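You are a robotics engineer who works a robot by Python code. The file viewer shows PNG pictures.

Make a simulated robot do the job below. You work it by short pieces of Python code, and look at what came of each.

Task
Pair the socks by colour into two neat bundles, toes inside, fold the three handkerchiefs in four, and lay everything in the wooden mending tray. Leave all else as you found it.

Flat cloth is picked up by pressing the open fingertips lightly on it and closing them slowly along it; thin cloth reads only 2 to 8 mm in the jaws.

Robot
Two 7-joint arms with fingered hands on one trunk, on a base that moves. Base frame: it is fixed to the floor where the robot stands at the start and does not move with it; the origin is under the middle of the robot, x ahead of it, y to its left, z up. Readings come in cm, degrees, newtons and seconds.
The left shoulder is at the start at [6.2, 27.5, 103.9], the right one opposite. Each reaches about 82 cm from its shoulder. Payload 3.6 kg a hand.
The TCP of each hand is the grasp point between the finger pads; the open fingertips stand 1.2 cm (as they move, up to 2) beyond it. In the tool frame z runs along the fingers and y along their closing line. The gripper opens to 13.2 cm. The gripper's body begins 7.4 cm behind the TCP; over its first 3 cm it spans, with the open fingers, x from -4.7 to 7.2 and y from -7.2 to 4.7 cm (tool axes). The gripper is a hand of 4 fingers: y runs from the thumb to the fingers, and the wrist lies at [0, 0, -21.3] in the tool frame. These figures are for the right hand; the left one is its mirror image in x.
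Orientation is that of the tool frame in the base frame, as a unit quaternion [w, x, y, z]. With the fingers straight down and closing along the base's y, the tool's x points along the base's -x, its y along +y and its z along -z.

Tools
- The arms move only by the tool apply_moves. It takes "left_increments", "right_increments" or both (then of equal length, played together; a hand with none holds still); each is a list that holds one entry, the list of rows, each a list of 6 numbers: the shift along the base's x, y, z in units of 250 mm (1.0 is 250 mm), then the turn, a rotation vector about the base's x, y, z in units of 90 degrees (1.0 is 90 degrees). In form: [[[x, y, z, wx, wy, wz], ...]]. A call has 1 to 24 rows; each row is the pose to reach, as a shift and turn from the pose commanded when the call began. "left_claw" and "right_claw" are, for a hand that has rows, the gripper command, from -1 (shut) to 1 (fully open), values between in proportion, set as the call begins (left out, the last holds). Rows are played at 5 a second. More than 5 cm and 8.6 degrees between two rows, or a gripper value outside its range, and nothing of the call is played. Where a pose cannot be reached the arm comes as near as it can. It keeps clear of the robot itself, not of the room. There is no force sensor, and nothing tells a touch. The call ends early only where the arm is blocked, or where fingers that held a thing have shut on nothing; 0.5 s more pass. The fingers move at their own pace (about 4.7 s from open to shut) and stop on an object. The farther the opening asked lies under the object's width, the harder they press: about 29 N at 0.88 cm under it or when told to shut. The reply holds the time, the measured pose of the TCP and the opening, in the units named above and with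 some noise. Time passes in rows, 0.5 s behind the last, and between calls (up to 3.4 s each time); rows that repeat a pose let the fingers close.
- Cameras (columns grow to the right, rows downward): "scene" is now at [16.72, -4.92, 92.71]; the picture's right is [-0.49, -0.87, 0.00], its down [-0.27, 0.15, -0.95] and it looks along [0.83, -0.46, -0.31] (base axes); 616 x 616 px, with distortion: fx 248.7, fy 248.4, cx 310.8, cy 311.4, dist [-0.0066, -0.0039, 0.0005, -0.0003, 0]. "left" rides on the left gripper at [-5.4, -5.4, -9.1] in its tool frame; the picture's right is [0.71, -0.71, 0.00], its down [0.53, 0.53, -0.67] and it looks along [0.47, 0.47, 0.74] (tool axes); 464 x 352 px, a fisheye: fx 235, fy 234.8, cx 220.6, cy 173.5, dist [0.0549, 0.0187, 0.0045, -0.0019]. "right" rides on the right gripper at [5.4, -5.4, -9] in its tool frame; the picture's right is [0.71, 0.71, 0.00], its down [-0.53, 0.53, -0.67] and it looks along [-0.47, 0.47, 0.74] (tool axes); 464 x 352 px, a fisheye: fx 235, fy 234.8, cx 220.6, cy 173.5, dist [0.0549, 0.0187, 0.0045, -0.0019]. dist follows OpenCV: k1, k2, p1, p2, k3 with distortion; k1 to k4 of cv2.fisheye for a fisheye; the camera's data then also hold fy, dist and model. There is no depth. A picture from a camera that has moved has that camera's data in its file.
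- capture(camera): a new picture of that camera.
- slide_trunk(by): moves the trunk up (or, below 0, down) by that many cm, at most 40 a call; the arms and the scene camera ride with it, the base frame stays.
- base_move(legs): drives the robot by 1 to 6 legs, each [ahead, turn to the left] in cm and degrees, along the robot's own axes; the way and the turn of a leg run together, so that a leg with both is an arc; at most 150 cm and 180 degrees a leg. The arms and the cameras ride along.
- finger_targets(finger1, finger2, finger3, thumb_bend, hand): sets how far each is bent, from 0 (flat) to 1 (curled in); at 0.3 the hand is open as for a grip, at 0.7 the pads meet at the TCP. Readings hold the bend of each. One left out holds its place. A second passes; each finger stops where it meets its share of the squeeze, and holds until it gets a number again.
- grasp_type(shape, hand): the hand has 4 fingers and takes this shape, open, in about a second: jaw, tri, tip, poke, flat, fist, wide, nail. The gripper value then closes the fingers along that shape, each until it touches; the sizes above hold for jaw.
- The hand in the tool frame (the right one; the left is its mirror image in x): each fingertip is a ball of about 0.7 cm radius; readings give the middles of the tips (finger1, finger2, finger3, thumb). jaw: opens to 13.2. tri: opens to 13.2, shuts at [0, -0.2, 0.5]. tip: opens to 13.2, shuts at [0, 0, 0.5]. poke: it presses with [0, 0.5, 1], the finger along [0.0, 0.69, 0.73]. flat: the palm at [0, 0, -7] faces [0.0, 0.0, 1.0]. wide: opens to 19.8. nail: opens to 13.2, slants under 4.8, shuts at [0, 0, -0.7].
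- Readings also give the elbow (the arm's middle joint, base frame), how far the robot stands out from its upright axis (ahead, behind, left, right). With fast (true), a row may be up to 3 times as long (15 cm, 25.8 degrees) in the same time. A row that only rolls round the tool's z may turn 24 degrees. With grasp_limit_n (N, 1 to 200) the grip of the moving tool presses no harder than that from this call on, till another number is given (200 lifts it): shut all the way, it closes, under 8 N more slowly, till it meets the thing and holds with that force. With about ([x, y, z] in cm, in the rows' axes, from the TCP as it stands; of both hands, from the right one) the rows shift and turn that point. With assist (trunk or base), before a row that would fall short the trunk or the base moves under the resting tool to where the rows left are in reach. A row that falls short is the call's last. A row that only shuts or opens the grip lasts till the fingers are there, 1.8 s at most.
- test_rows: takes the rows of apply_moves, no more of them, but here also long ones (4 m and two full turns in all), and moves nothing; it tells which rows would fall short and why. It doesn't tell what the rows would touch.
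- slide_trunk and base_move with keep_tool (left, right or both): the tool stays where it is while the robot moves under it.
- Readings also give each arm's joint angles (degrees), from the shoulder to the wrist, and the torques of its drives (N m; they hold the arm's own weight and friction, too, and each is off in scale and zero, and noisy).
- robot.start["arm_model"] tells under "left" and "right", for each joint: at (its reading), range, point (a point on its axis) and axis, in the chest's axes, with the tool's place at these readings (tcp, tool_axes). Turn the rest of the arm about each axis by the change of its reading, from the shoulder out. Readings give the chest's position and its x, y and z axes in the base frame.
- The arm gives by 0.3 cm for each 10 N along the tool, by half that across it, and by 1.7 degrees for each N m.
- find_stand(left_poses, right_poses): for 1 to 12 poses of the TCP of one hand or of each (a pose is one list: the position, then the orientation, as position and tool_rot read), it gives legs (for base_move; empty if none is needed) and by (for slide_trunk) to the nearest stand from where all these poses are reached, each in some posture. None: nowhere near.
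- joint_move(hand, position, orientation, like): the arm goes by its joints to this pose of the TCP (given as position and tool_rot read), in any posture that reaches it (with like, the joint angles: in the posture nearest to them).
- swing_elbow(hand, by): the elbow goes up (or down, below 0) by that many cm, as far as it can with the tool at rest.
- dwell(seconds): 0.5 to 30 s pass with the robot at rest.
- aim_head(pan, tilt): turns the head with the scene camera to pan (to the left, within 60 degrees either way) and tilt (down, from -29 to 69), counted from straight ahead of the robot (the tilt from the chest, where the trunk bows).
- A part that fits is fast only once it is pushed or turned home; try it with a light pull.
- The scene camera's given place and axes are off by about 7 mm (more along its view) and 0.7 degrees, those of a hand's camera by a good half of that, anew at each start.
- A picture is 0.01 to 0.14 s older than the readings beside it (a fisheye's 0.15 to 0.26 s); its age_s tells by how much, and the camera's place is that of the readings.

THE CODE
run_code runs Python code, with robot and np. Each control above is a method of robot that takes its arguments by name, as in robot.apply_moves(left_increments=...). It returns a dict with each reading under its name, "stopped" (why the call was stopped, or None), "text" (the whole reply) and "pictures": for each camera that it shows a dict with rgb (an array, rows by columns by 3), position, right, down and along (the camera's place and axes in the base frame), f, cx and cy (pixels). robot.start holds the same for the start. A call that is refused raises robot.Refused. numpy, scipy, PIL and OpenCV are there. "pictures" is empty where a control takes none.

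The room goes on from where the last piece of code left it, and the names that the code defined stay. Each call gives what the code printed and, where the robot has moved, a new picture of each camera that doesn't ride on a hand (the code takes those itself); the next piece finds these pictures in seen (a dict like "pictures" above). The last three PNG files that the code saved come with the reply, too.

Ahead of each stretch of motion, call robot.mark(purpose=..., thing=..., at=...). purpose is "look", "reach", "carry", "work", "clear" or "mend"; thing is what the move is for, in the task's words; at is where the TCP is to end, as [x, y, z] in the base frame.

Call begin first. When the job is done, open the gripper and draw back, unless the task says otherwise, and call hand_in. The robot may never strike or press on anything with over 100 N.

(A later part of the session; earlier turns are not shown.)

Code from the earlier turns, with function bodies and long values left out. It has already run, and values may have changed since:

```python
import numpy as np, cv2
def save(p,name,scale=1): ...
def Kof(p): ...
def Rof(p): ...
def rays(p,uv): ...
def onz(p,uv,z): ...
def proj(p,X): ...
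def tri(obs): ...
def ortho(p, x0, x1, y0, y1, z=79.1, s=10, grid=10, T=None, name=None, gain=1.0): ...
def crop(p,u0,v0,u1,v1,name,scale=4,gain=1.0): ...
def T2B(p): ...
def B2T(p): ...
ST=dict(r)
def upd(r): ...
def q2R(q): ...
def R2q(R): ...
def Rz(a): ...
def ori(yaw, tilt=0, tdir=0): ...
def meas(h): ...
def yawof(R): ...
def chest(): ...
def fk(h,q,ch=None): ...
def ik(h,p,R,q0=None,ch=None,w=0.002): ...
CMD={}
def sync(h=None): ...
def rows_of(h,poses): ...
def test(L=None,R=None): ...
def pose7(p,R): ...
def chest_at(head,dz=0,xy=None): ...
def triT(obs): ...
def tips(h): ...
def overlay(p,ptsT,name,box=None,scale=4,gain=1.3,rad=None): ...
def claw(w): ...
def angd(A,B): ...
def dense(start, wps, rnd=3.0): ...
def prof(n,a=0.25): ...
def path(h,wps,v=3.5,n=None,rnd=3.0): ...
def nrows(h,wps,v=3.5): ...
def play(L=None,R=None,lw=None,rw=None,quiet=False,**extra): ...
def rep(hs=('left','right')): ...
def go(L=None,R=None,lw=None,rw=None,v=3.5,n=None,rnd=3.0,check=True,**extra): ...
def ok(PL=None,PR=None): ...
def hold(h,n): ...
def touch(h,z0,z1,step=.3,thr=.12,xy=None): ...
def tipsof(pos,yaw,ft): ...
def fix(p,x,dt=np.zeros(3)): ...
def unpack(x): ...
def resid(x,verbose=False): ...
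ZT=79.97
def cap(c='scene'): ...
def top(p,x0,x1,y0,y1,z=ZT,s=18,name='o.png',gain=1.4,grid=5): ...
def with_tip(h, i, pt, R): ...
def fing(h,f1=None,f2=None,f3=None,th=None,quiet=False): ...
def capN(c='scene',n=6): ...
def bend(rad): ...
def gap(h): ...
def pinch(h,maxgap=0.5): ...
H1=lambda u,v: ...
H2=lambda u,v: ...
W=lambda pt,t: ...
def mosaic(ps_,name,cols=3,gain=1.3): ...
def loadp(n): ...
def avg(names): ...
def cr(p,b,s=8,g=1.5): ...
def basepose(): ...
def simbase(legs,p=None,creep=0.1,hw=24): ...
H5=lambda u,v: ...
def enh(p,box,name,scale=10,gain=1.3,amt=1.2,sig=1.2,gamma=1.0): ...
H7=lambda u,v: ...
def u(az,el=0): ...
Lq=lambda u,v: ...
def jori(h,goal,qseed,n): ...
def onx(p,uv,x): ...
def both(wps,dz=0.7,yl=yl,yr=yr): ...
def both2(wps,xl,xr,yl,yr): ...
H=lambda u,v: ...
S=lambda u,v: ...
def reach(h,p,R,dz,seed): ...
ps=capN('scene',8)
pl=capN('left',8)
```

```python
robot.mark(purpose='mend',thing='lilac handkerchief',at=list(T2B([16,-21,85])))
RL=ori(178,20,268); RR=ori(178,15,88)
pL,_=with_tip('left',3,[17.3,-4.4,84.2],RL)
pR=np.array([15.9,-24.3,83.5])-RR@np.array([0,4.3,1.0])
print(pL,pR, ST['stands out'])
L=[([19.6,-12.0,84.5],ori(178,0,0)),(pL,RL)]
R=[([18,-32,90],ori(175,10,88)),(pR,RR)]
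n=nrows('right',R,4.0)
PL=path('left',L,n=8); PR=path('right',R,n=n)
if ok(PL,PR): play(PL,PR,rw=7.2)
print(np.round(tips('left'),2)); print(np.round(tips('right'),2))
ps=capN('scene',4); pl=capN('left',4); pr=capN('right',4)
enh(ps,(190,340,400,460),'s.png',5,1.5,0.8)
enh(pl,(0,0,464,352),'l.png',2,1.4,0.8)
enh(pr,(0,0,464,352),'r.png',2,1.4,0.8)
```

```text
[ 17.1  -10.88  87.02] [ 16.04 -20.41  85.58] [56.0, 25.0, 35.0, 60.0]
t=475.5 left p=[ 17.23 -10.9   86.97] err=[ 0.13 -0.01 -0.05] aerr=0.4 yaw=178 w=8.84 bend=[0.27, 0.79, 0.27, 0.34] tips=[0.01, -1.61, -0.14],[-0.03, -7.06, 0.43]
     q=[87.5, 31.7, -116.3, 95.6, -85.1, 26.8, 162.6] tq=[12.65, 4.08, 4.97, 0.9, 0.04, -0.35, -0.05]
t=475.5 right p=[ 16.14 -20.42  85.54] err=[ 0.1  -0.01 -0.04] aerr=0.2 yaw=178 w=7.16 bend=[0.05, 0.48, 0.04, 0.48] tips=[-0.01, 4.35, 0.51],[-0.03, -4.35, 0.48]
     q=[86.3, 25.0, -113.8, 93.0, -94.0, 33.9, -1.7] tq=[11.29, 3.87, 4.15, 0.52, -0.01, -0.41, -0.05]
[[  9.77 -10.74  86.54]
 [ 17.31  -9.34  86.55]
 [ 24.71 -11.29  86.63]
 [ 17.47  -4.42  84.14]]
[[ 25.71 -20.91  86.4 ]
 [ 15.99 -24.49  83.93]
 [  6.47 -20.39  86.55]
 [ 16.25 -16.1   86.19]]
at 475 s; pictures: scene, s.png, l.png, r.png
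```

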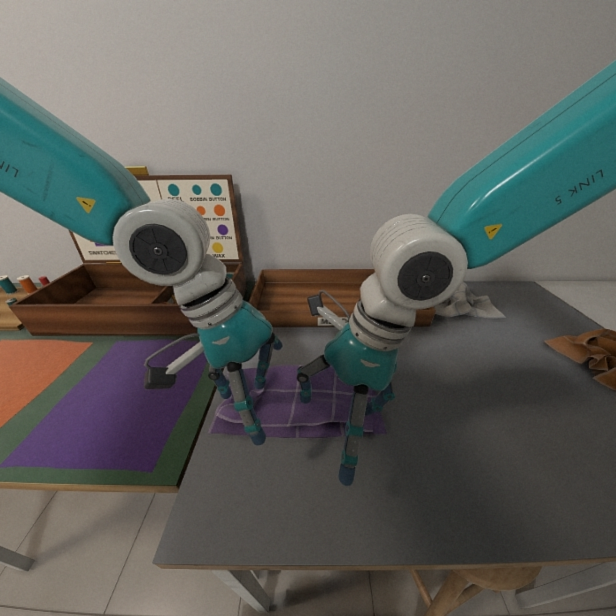

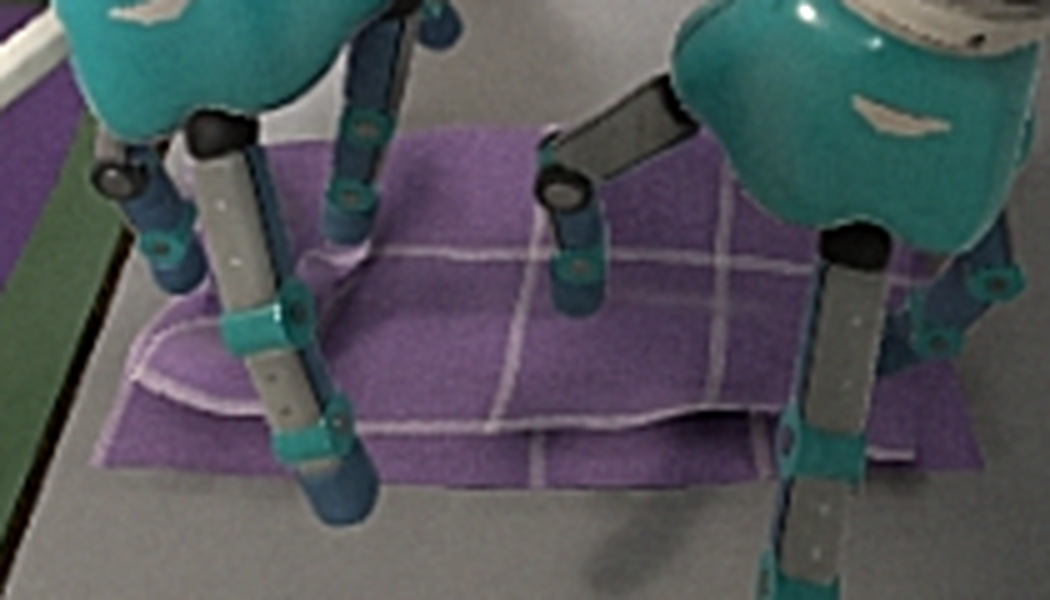

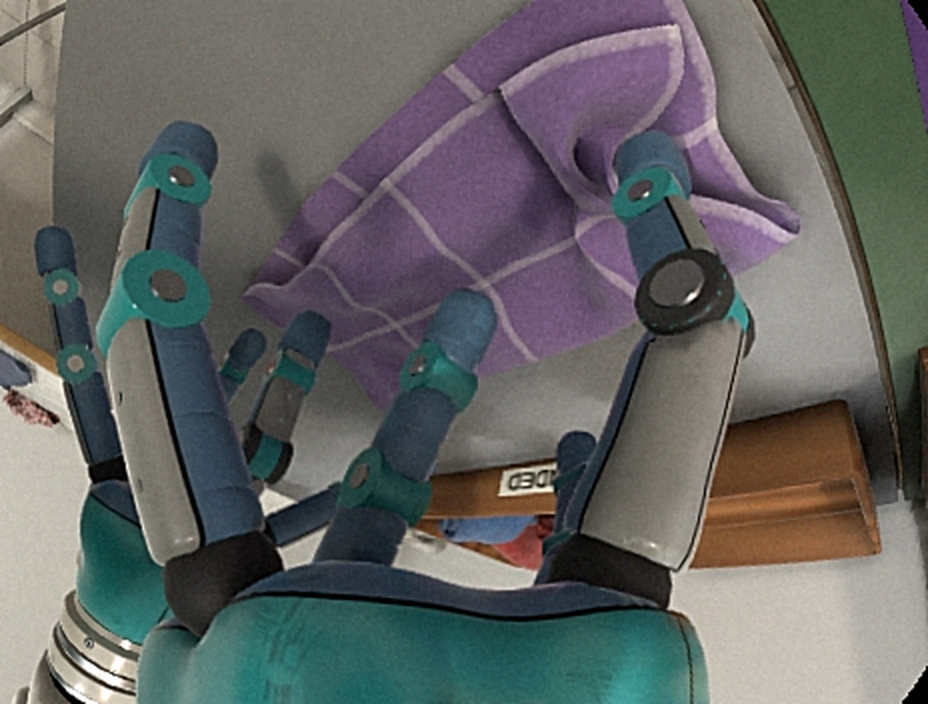

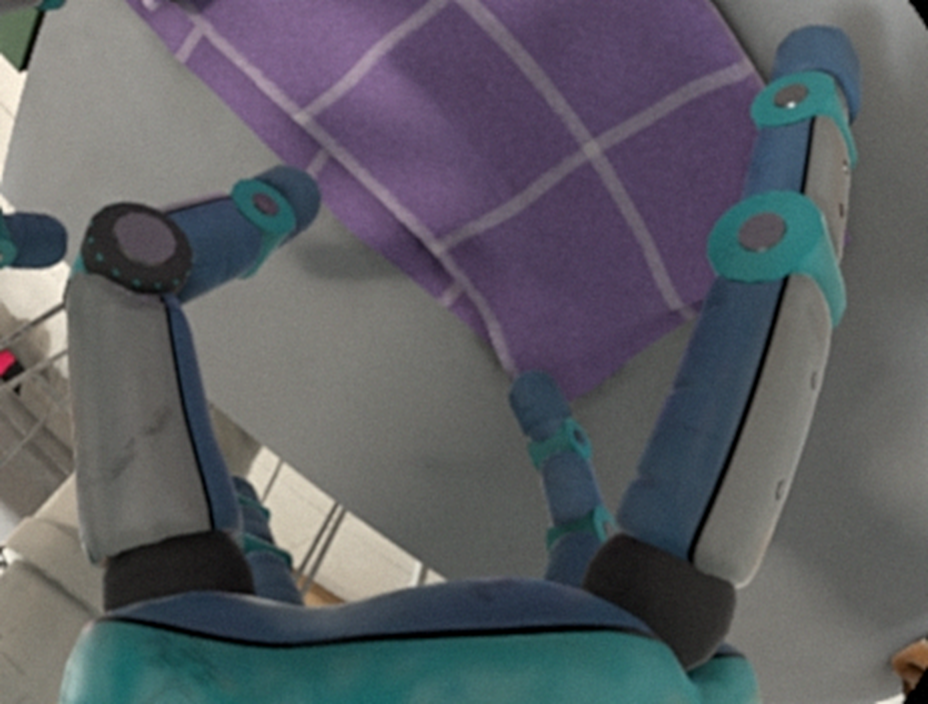

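```python
print('top L corner',triT([(pl,(338.5,13.5)),(ps,(216.4,414.4))]))
print('grid top near 2',triT([(pl,(193,92)),(ps,(190+492/5,340+428/5)),(pr,(151,58))]))
print('grid top near 3',triT([(ps,(190+712/5,340+405/5)),(pr,(219,124.5))]))
print('mid hem',triT([(pl,(358,62)),(pL0:=seen['scene'],(228,397.4))]))
def tipgo(h,i,pts,R): return [with_tip(h,i,p,R) for p in pts]
robot.mark(purpose='work',thing='lilac handkerchief',at=list(T2B([16,-22.3,82.5])))
L=tipgo('left',3,[[17.0,-4.4,82.5],[16.7,-4.1,81.3],[16.5,-3.9,80.75],[16.4,-3.7,80.72],[16.3,-3.4,80.72],[16.2,-3.1,80.72],[16.15,-2.9,80.72]],RL)
R=tipgo('right',1,[[15.7,-24.2,82.3],[15.7,-24.2,81.3],[15.7,-24.2,80.85],[15.7,-24.6,80.82],[15.75,-25.2,80.82],[15.8,-25.8,80.82],[15.8,-26.2,80.82]],RR)
if ok(L,R): play(L,R)
print(np.round(tips('left')[3],2),np.round(tips('right')[1],2))
ps=capN('scene',4); pl=capN('left',4); pr=capN('right',4)
enh(ps,(190,340,400,460),'s.png',5,1.5,0.8)
enh(pl,(0,0,464,352),'l.png',2,1.4,0.8)
enh(pr,(0,0,464,352),'r.png',2,1.4,0.8)
```

```text
top L corner (array([16.35, -2.51, 81.11]), array([0.24, 0.24]))
grid top near 2 (array([ 15.26, -13.37,  80.03]), array([0.41, 0.11, 0.36]))
grid top near 3 (array([ 15.74, -19.93,  80.54]), array([0.03, 0.03]))
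mid hem (array([19.93, -3.01, 79.11]), array([0.25, 0.25]))
t=477.3 left p=[16.06 -9.35 83.52] err=[ 0.1   0.03 -0.02] aerr=0.3 yaw=178 w=8.84 bend=[0.27, 0.79, 0.27, 0.34] tips=[0.01, -1.61, -0.14],[0.04, -6.97, 0.49]
     q=[84.3, 30.6, -120.1, 94.3, -89.8, 22.5, 165.0] tq=[11.8, 3.7, 4.55, 0.62, 0.05, -0.39, 0.0]
t=477.3 right p=[ 16.02 -22.04  82.55] err=[0.07 0.09 0.11] aerr=0.4 yaw=178 w=6.96 bend=[0.05, 0.5, 0.04, 0.48] tips=[-0.03, 4.02, 0.51],[-0.03, -4.35, 0.48]
     q=[82.4, 24.9, -115.5, 90.5, -96.8, 31.8, -2.7] tq=[9.85, 3.42, 2.73, 0.19, 0.05, 0.37, 0.0]
[16.35 -2.99 80.66] [ 15.88 -25.8   81.03]
at 477 s; pictures: scene, s.png, l.png, r.png
```

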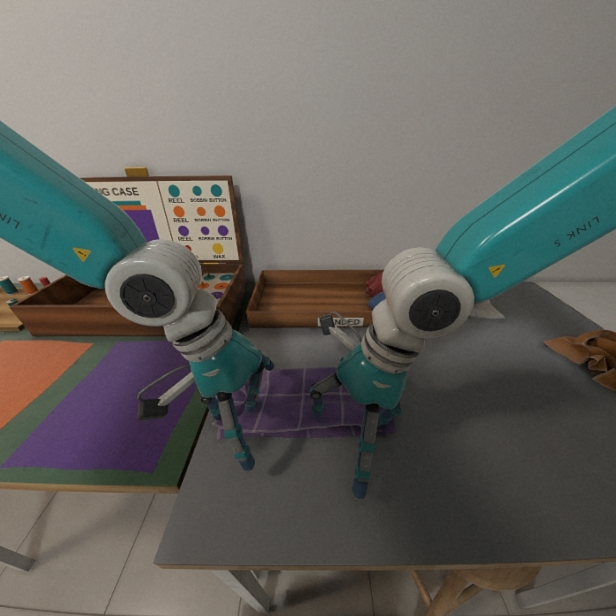

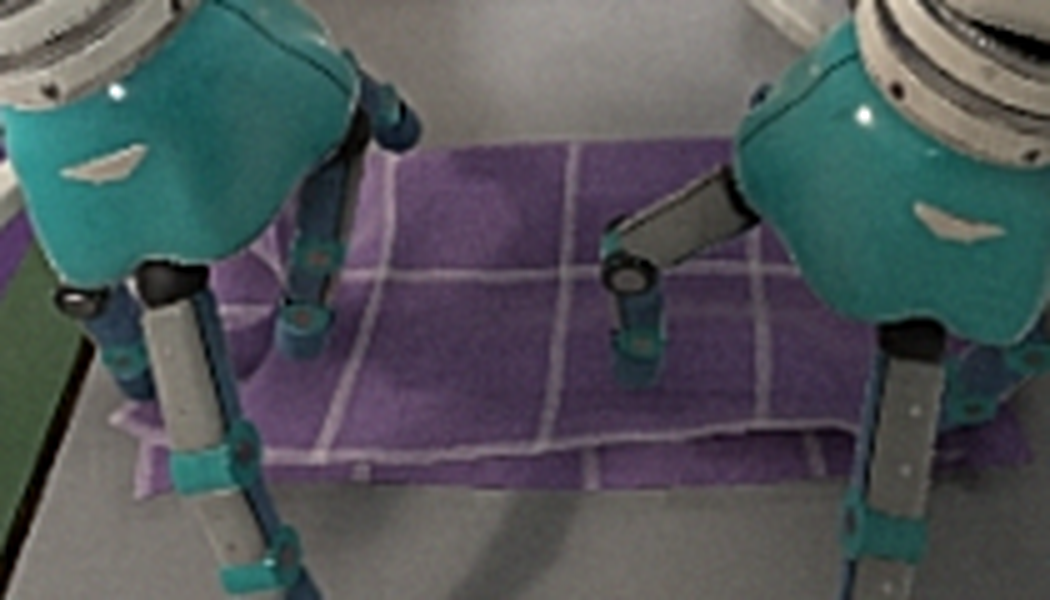

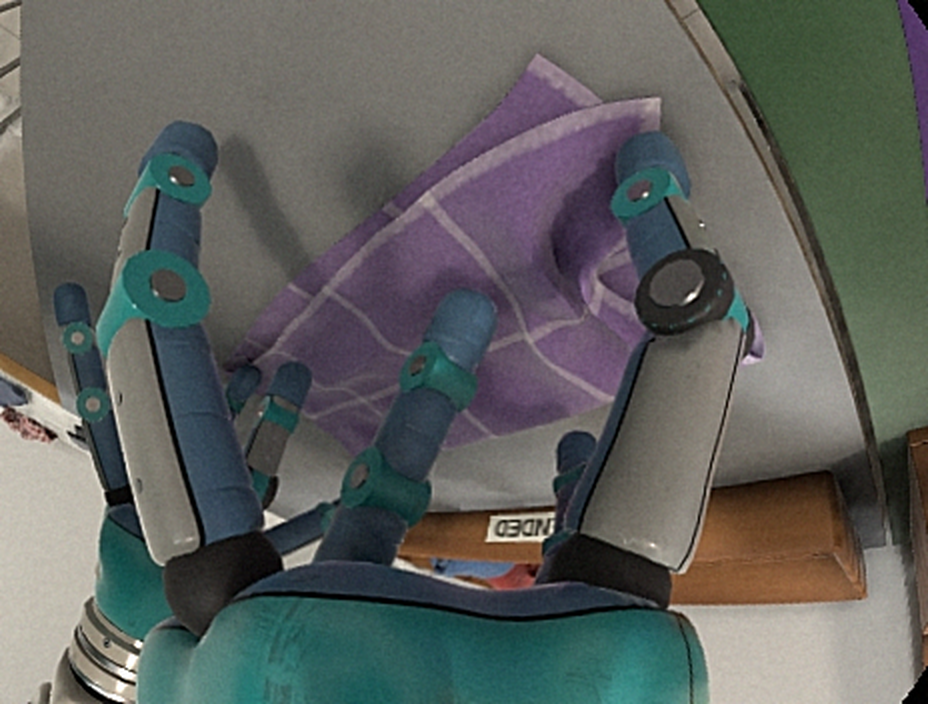

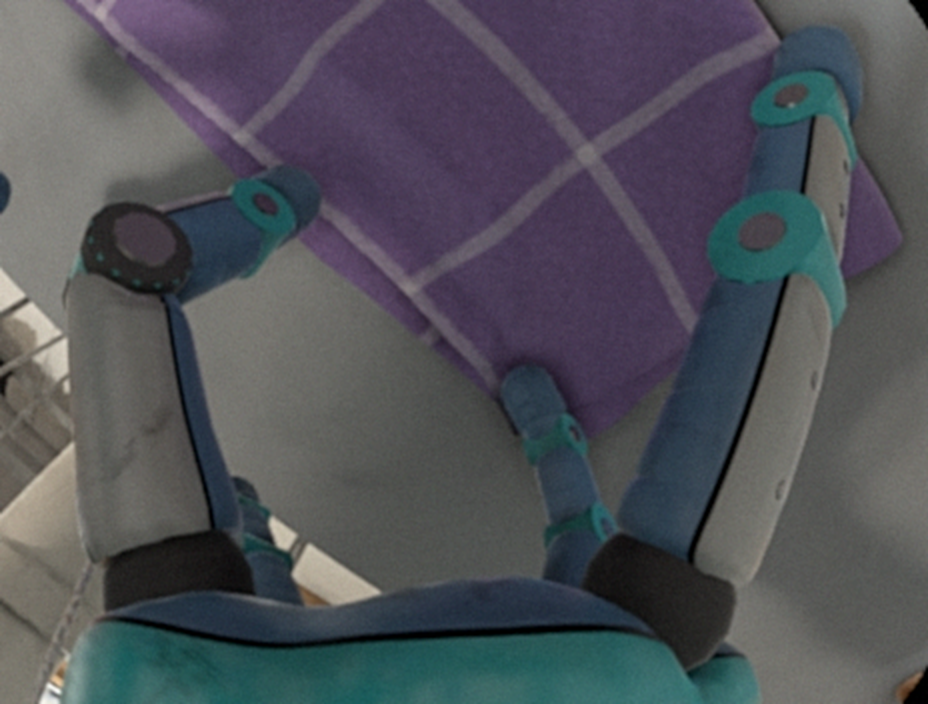

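```python
ps=capN('scene',8); pl=capN('left',8)
enh(pl,(240,20,400,200),'l.png',6,1.6,0.8)
enh(ps,(200,365,290,450),'s.png',11,1.7,0.8)
top(ps,8,34,-34,2,s=26,name='o.png',gain=1.6,grid=2)
print(CMD['left'][0],CMD['right'][0]); print(np.round(tips('left'),2))
```

```text
[15.95 -9.38 83.54] [ 15.95 -22.13  82.44]
[[ 8.6  -9.21 83.08]
 [16.13 -7.8  83.1 ]
 [23.54 -9.73 83.19]
 [16.35 -2.99 80.66]]
at 477 s; pictures: l.png, s.png, o.png
```

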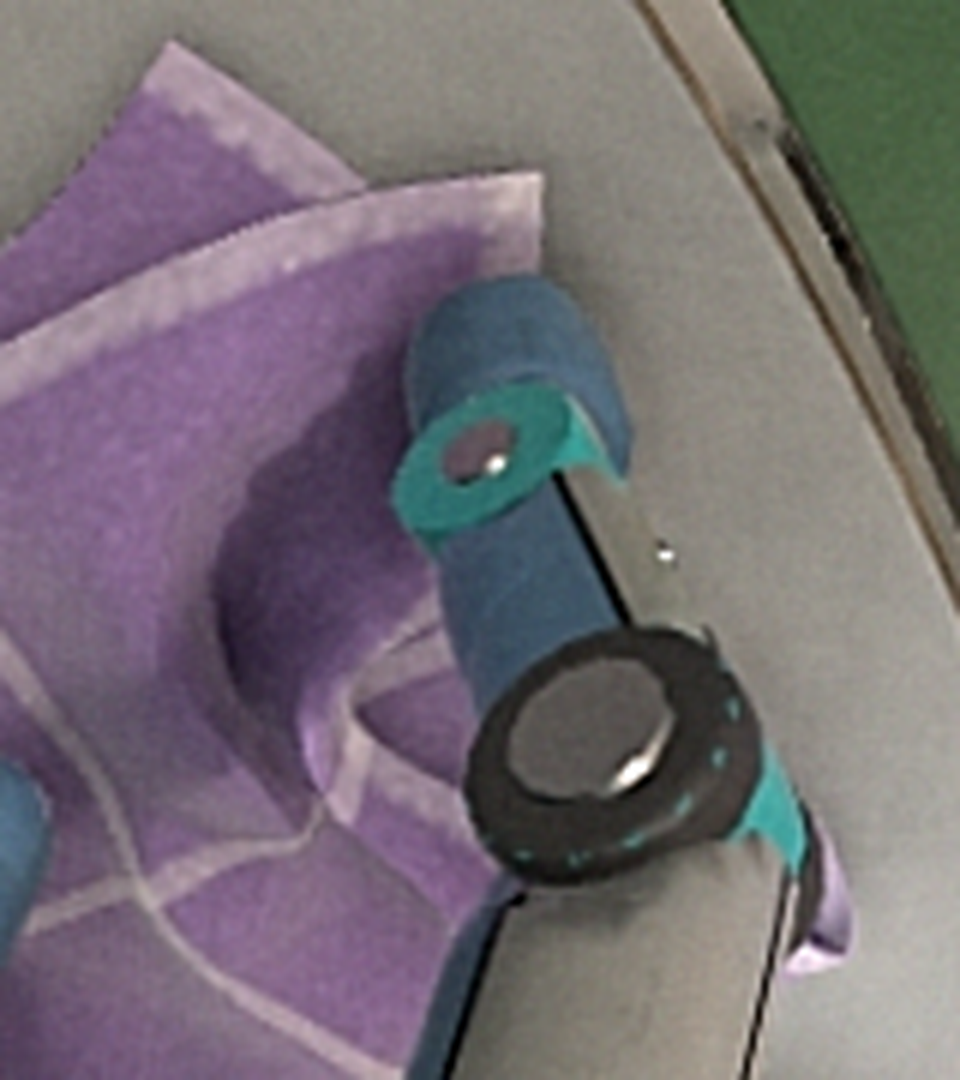

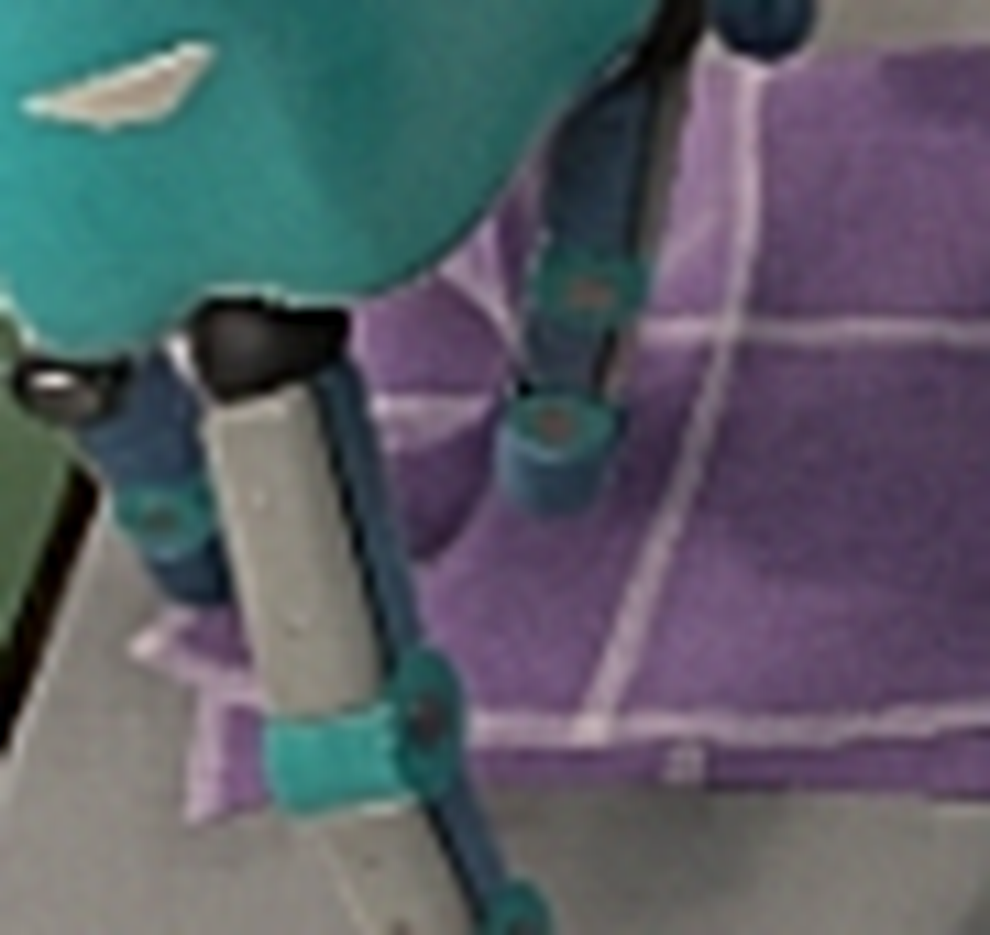

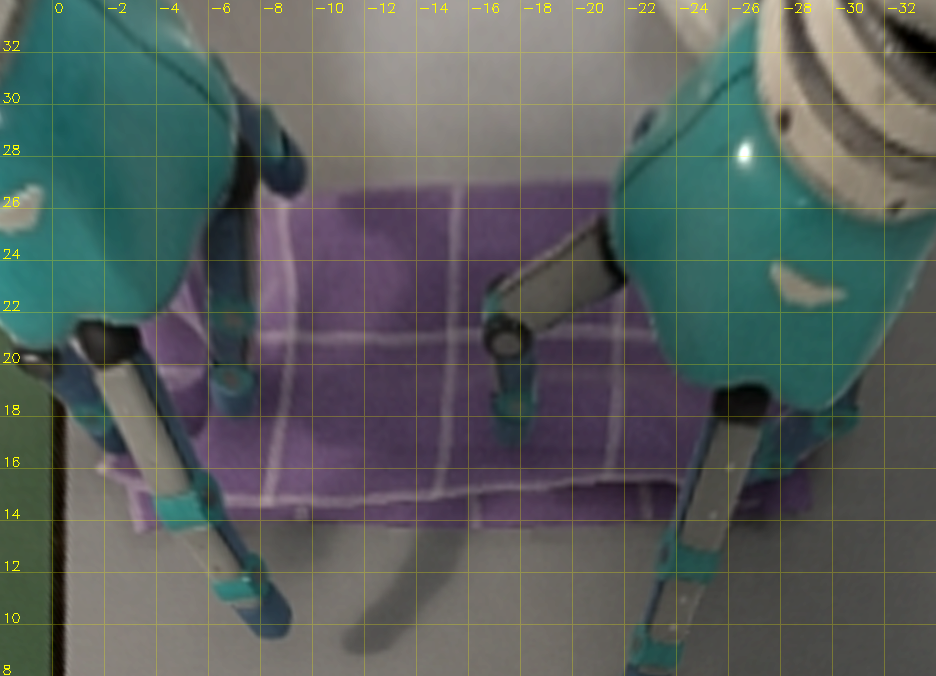

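```python
for n,uv in dict(apex=(297.5,136.7),leg=(311.7,153.3),foldedge=(293.3,158.3),botcorner=(268,27),topcorner=(330,49),cross=(264,170)).items():
    print(n,[np.round(B2T(onz(pl,uv,z))[0],1) for z in (79.7,80.5)])
print(np.round(B2T(onz(ps,(200+195/11,365+820/11),80.1)),1),np.round(B2T(onz(ps,(200+530/11,365+365/11),80.3)),1))
```

```text
apex [array([19.3, -6.5, 79.7]), array([18.7, -6. , 80.5])]
leg [array([21.1, -6.5, 79.7]), array([20.3, -6. , 80.5])]
foldedge [array([20.9, -7.9, 79.7]), array([20.2, -7.3, 80.5])]
botcorner [array([13. , -3.5, 79.7]), array([12.8, -3.2, 80.5])]
topcorner [array([15.4, -1.9, 79.7]), array([15.1, -1.8, 80.5])]
cross [array([ 21. , -10.6,  79.7]), array([20.2, -9.8, 80.5])]
[[13.4 -3.5 80.1]] [[20.1 -6.5 80.3]]
at 477 s; pictures: none, as the robot has not moved
```

```python
robot.mark(purpose='work',thing='lilac handkerchief',at=list(T2B([20.6,-9.5,83.5])))
L=tipgo('left',3,[[16.6,-3.2,81.8],[18.3,-4.6,83.0],[20.2,-6.2,82.6],[20.5,-6.45,81.5],[20.5,-6.45,80.68],[20.5,-6.0,80.62],[20.55,-5.2,80.62],[20.6,-4.4,80.62],[20.6,-3.6,80.62],[20.6,-2.9,80.62],[20.4,-2.6,81.6],[18,-2.8,83.2]],RL)
if ok(L,None): play(L,None)
ps=capN('scene',4); pl=capN('left',4)
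enh(pl,(180,0,440,240),'l.png',4,1.5,0.8)
top(ps,8,34,-34,2,s=26,name='o.png',gain=1.6,grid=2)
```

```text
t=480.2 left p=[17.82 -9.18 86.02] err=[ 0.08 -0.01 -0.02] aerr=0.2 yaw=178 w=8.84 bend=[0.27, 0.79, 0.27, 0.34] tips=[0.01, -1.61, -0.14],[-0.03, -7.11, 0.47]
     q=[85.6, 33.2, -116.8, 94.0, -83.5, 26.3, 158.6] tq=[12.9, 4.08, 4.87, 0.47, -0.04, -0.3, 0.12]
at 480 s; pictures: scene, l.png, o.png
```

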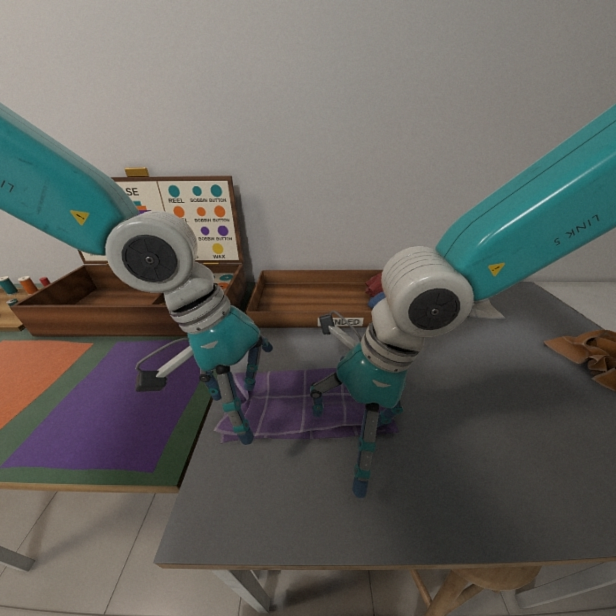

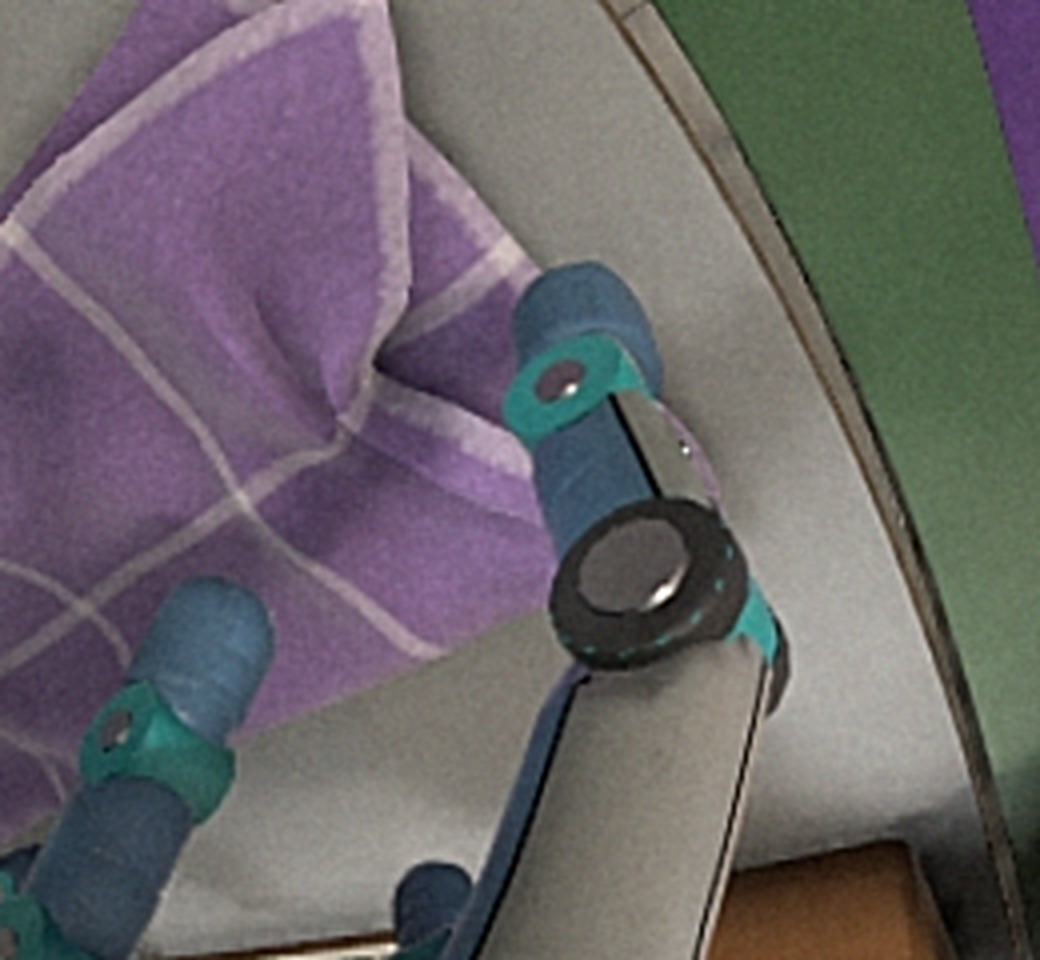

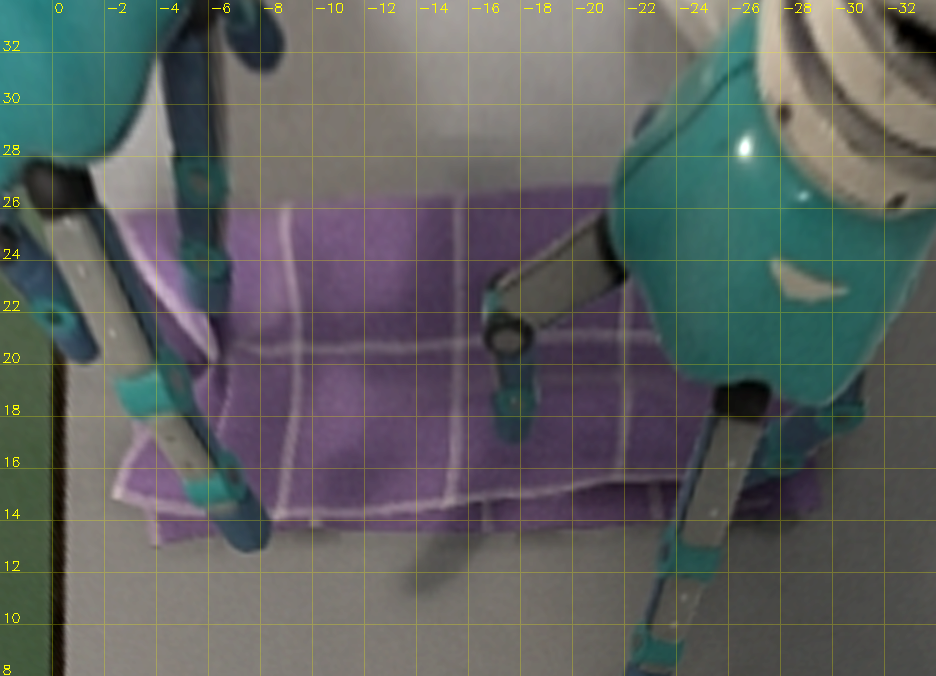

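```python
print('botcorner',np.round(B2T(onz(ps,(223.5,443.0),80.1)),1))
robot.mark(purpose='work',thing='lilac handkerchief',at=list(T2B([18,-4.8,82.3])))
RL2=ori(90,14,0); f2=np.array([0,4.5,0.5])
P=lambda p:(np.array(p,float)-RL2@f2,RL2)
go(L=[([18.2,-6.5,87],ori(130,8,300)),P([13.65,-4.9,82.6])],lw=7.6,v=4.0)
print(np.round(tips('left'),2))
pl=capN('left',4); ps=capN('scene',4)
overlay(pl,[[13.65,-4.9,79.7]],'l.png',scale=2)
top(ps,8,34,-34,2,s=26,name='o.png',gain=1.6,grid=2)
```

```text
botcorner [[12.9 -4.4 80.1]]
t=484.2 left p=[17.97 -4.93 84.13] err=[ 0.08 -0.03 -0.04] aerr=0.3 yaw=90 w=7.56 bend=[0.06, 0.47, 0.05, 0.47] tips=[0.03, 4.38, 0.4],[0.01, -4.53, 0.49]
     q=[92.9, 23.6, -127.9, 100.8, -120.0, 39.3, 114.8] tq=[12.08, 4.88, 4.13, 1.07, -0.29, 0.01, 0.04]
[[ 17.71   4.69  85.09]
 [ 13.82  -4.95  82.68]
 [ 17.73 -14.58  84.98]
 [ 22.49  -4.95  84.75]]
at 484 s; pictures: scene, l.png, o.png
```

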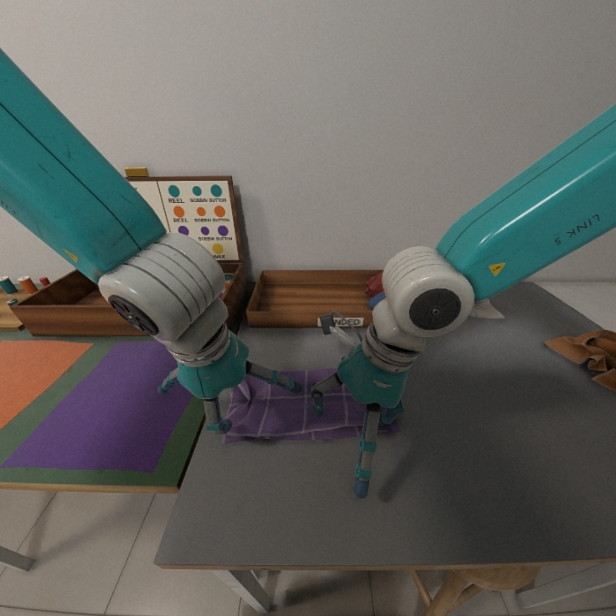

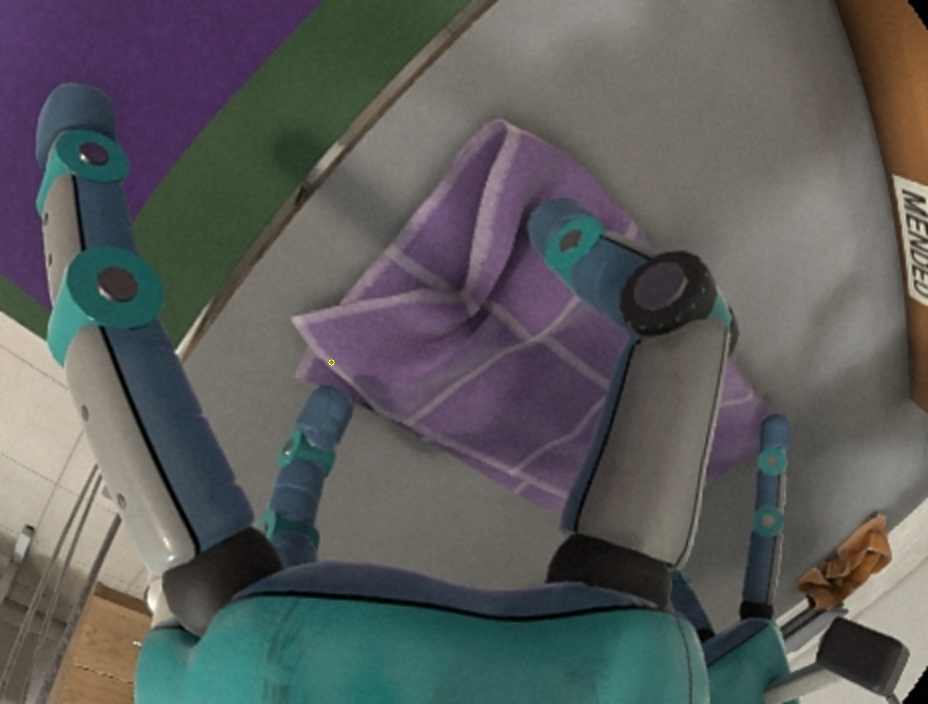

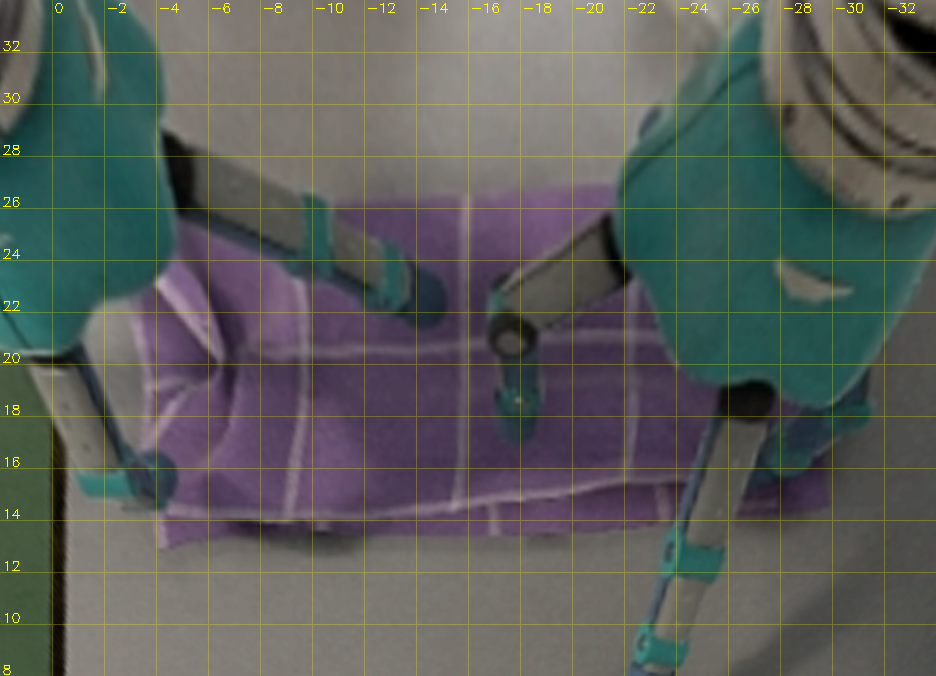

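```python
L=tipgo('left',1,[[13.4,-4.9,81.6],[13.35,-4.9,80.8],[13.35,-4.9,80.42]],RL2)
play(L,None)
pR0=CMD['right'][0].copy()
R=[(pR0+np.array([0,-d,0.1]),RR) for d in (0.1,0.5,0.9,1.3,1.6)]
play(None,R)
ps=capN('scene',4); pl=capN('left',4); pr=capN('right',4)
enh(pl,(100,40,400,280),'l.png',3,1.5,0.8); enh(pr,(60,0,400,260),'r.png',3,1.5,0.8)
top(ps,8,34,-34,2,s=26,name='o.png',gain=1.6,grid=2)
```

```text
t=485.2 left p=[17.44 -4.95 82.11] err=[-0.06 -0.08  0.24] aerr=0.5 yaw=90 w=7.36 bend=[0.06, 0.48, 0.05, 0.47] tips=[0.0, 4.34, 0.38],[0.01, -4.53, 0.49]
     q=[89.7, 22.5, -127.8, 98.6, -122.0, 39.4, 115.2] tq=[10.72, 3.91, 1.81, 0.38, -0.17, -0.17, -0.01]
t=486.7 right p=[ 15.96 -23.71  82.57] err=[0.01 0.02 0.03] aerr=0.4 yaw=178 w=7.04 bend=[0.05, 0.49, 0.04, 0.48] tips=[-0.01, 4.14, 0.4],[-0.03, -4.35, 0.48]
     q=[82.3, 27.3, -116.4, 92.3, -97.4, 30.9, -3.4] tq=[9.79, 3.75, 2.95, -0.29, 0.02, 0.37, -0.04]
at 487 s; pictures: scene, l.png, r.png, o.png
```

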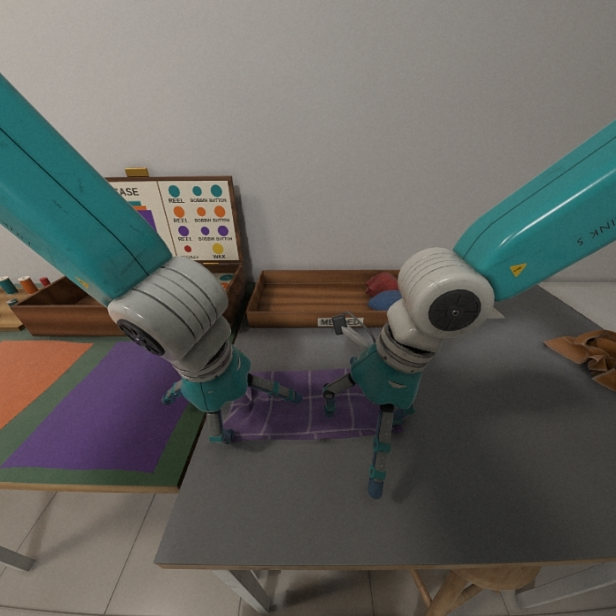

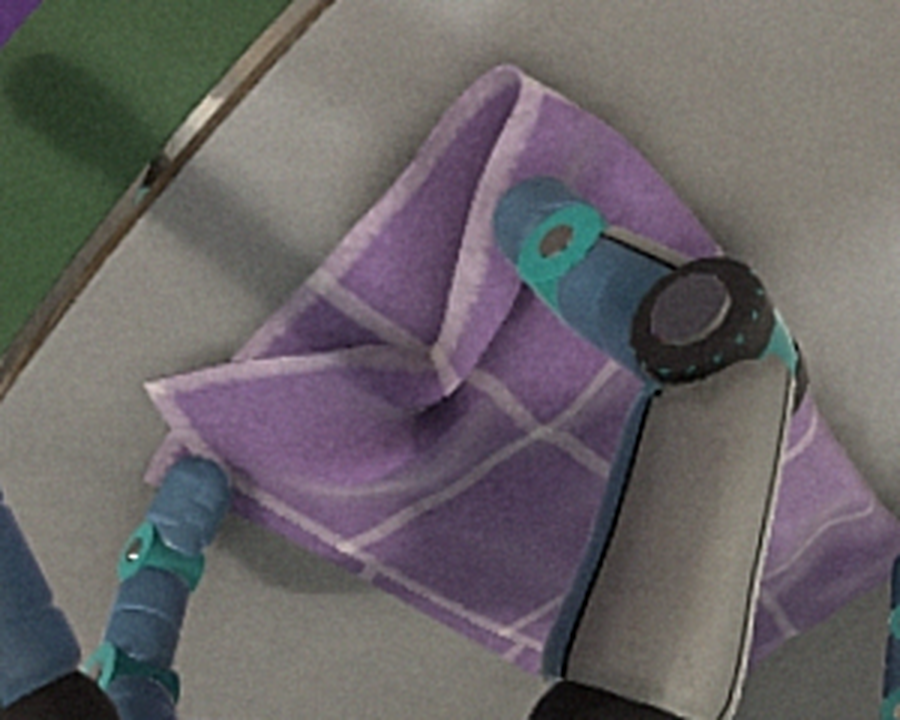

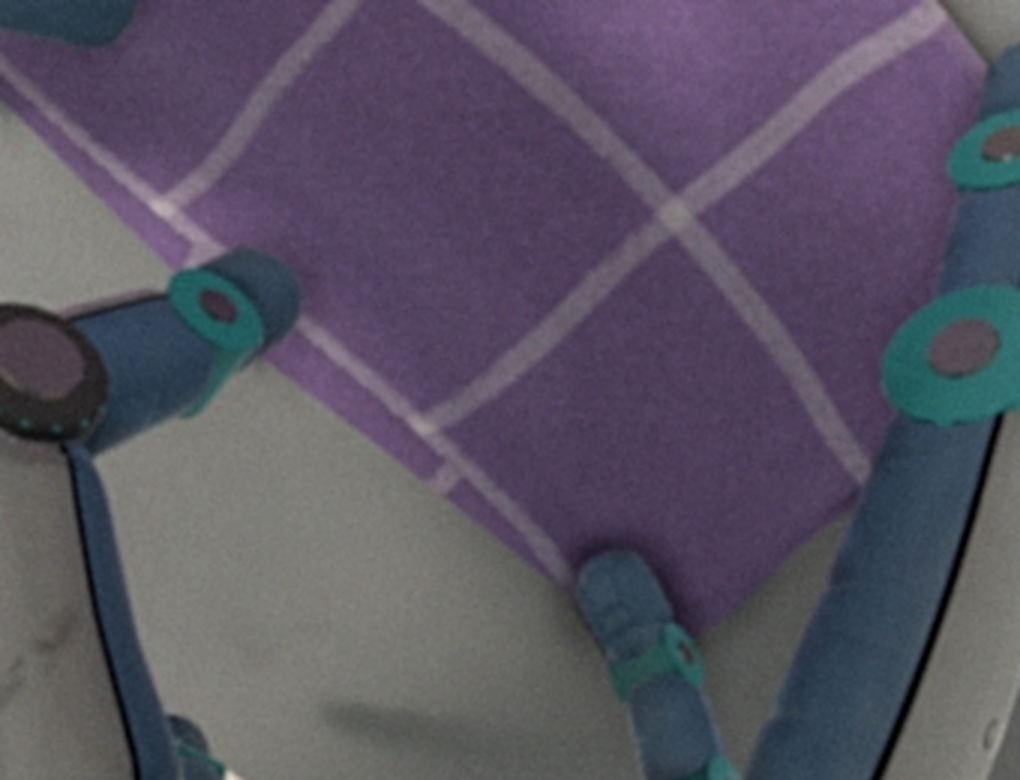

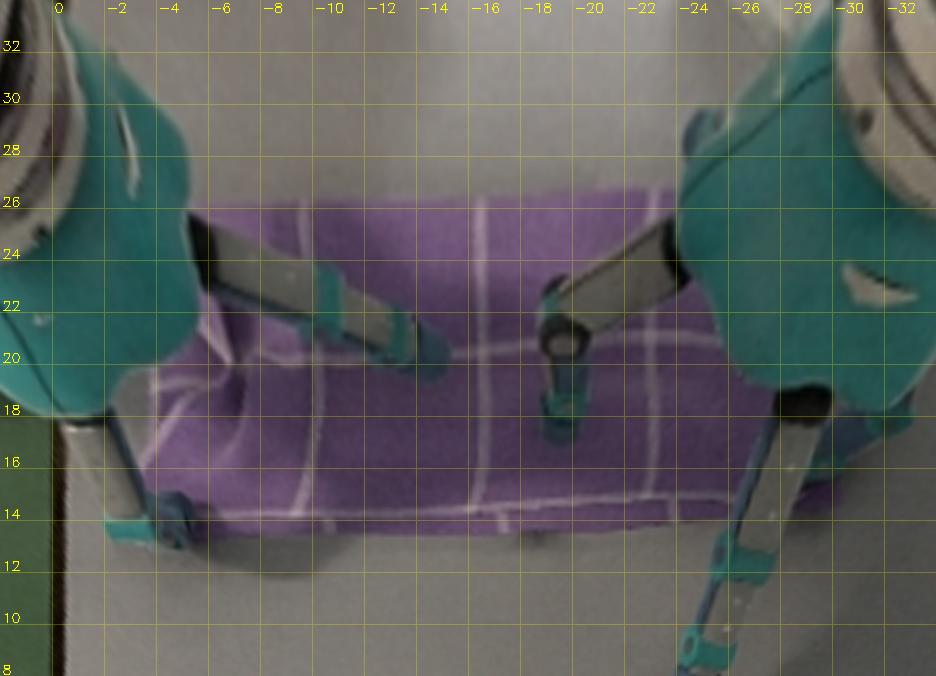

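```python
robot.mark(purpose='work',thing='lilac handkerchief',at=list(T2B([19.4,-4.9,81.2])))
R90=ori(90)
go(L=[([17.8,-4.9,83.4],ori(90,10,0)),([19.7,-4.9,83.0],R90),([19.7,-4.9,81.6],R90)],v=1.5,rnd=1)
play([([19.7,-4.9,81.15],R90)],None,quiet=True)
play([([19.7-0.35*i/5,-4.9+0.3*i/5,81.15],R90) for i in range(1,6)],None,lw=10.0)
ps=capN('scene',4); pl=capN('left',4)
enh(pl,(60,20,400,280),'l.png',3,1.5,0.8)
top(ps,8,34,-34,2,s=26,name='o.png',gain=1.6,grid=2)
```

```text
t=488.8 left p=[19.74 -4.84 81.6 ] err=[0.04 0.06 0.  ] aerr=0.2 yaw=90 w=7.6 bend=[0.06, 0.47, 0.05, 0.47] tips=[0.07, 4.47, 0.51],[-0.02, -4.35, 0.51]
     q=[85.0, 23.9, -120.3, 82.3, -85.8, 42.1, 73.8] tq=[14.27, 3.77, 4.02, 0.3, -0.17, -0.27, 0.06]
t=492.1 left p=[19.53 -4.59 81.13] err=[ 0.18  0.01 -0.02] aerr=0.4 yaw=90 w=9.92 bend=[0.06, 0.4, 0.05, 0.4] tips=[0.0, 5.76, 0.46],[-0.06, -5.61, 0.52]
     q=[84.5, 23.9, -120.6, 82.4, -86.3, 41.7, 74.0] tq=[11.63, 3.9, 4.13, 0.14, -0.06, -0.02, 0.02]
at 492 s; pictures: scene, l.png, o.png
```

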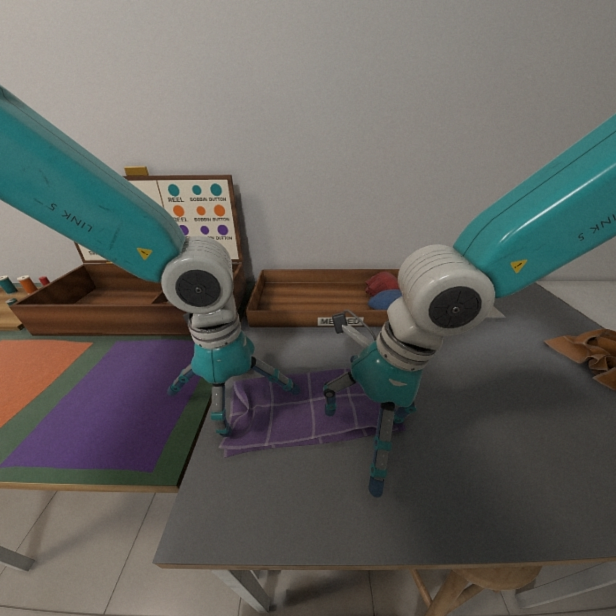

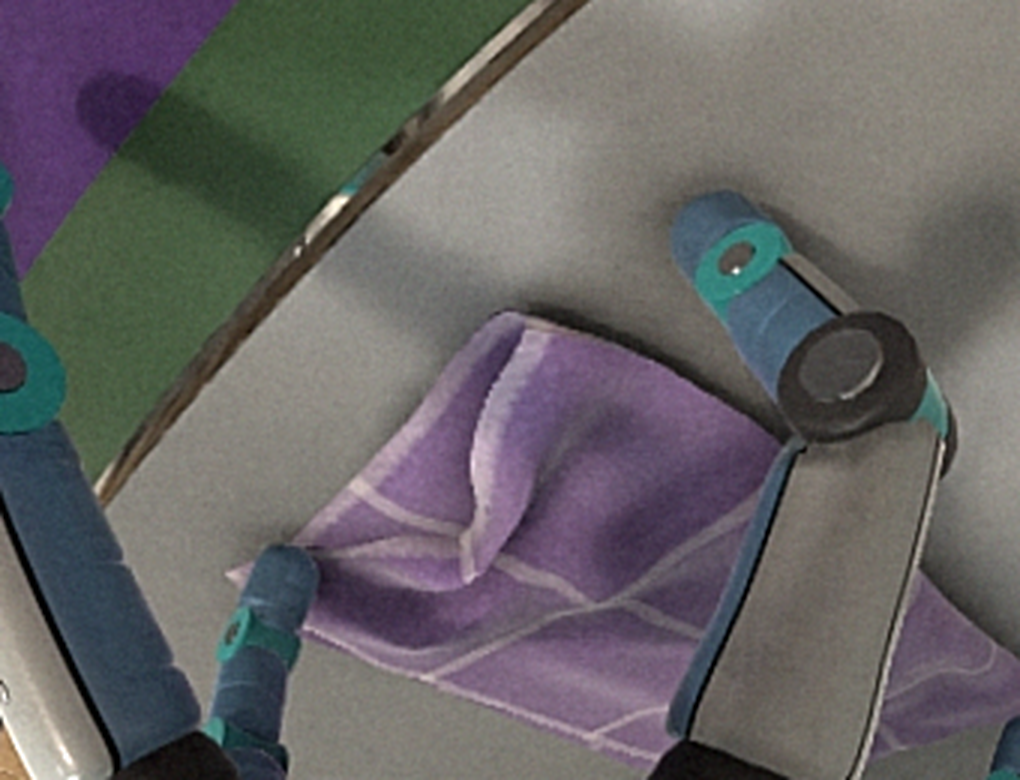

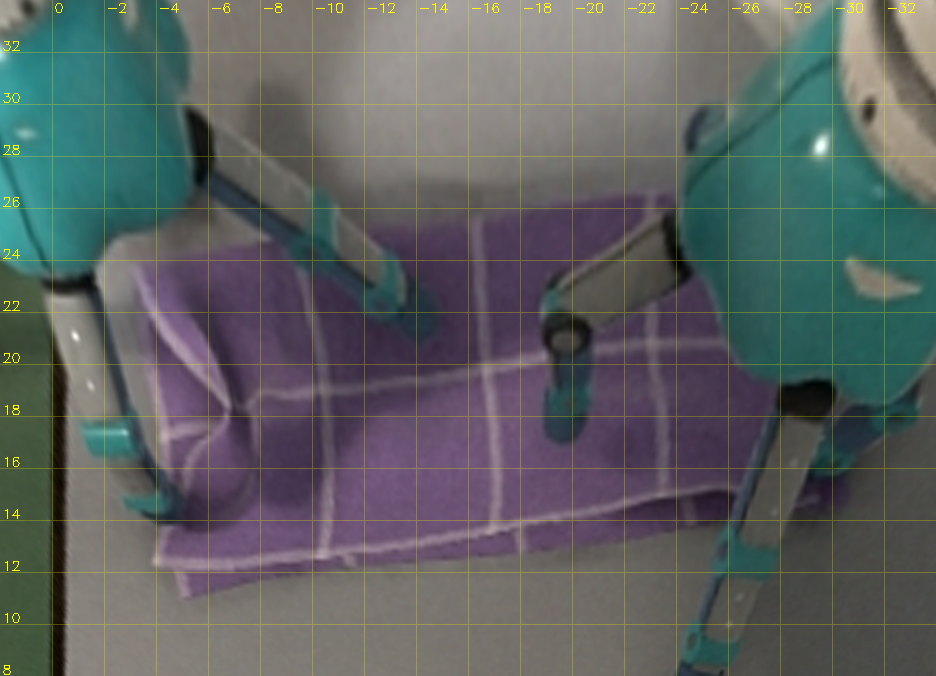

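```python
print(triT([(pl,(60+465/3,20+545/3)),(ps,proj(ps,T2B([[18.1,-6.8,ZT]]))[0])]),triT([(pl,(60+470/3,20+580/3)),(ps,proj(ps,T2B([[18.3,-7.5,ZT]]))[0])]))
robot.mark(purpose='work',thing='lilac handkerchief',at=list(T2B([23,-3.5,82.5])))
RL3=ori(90,16,0)
L=[with_tip('left',1,[14.2,-4.8,82.2],ori(90,6,0)),with_tip('left',1,[16.0,-6.0,83.3],ori(90,12,0))]
L+=tipgo('left',1,[[17.7,-7.1,82.8],[17.8,-7.2,81.6],[17.8,-7.15,80.7],[17.8,-7.0,80.42],[17.8,-6.3,80.42],[17.75,-5.5,80.42],[17.7,-4.7,80.42],[17.65,-3.9,80.42],[17.6,-3.3,80.42],[17.6,-3.2,80.42],[17.6,-3.0,81.6],[17.6,-1,84.5]],RL3)
if ok(L,None): play(L,None)
ps=capN('scene',4); pl=capN('left',4)
enh(pl,(60,20,400,280),'l.png',3,1.5,0.8)
top(ps,8,34,-34,2,s=26,name='o.png',gain=1.6,grid=2)
```

```text
(array([17.54, -6.87, 80.65]), array([0.16, 0.16])) (array([17.28, -7.55, 81.13]), array([0.35, 0.35]))
t=495.3 left p=[23.1  -0.92 86.48] err=[ 0.09  0.08 -0.05] aerr=0.1 yaw=90 w=10.16 bend=[0.06, 0.39, 0.05, 0.39] tips=[0.03, 5.83, 0.57],[-0.06, -5.61, 0.52]
     q=[91.5, 32.4, -124.3, 97.4, -115.6, 39.3, 100.3] tq=[13.31, 3.6, 4.15, -0.42, -0.09, -0.11, -0.01]
at 495 s; pictures: scene, l.png, o.png
```

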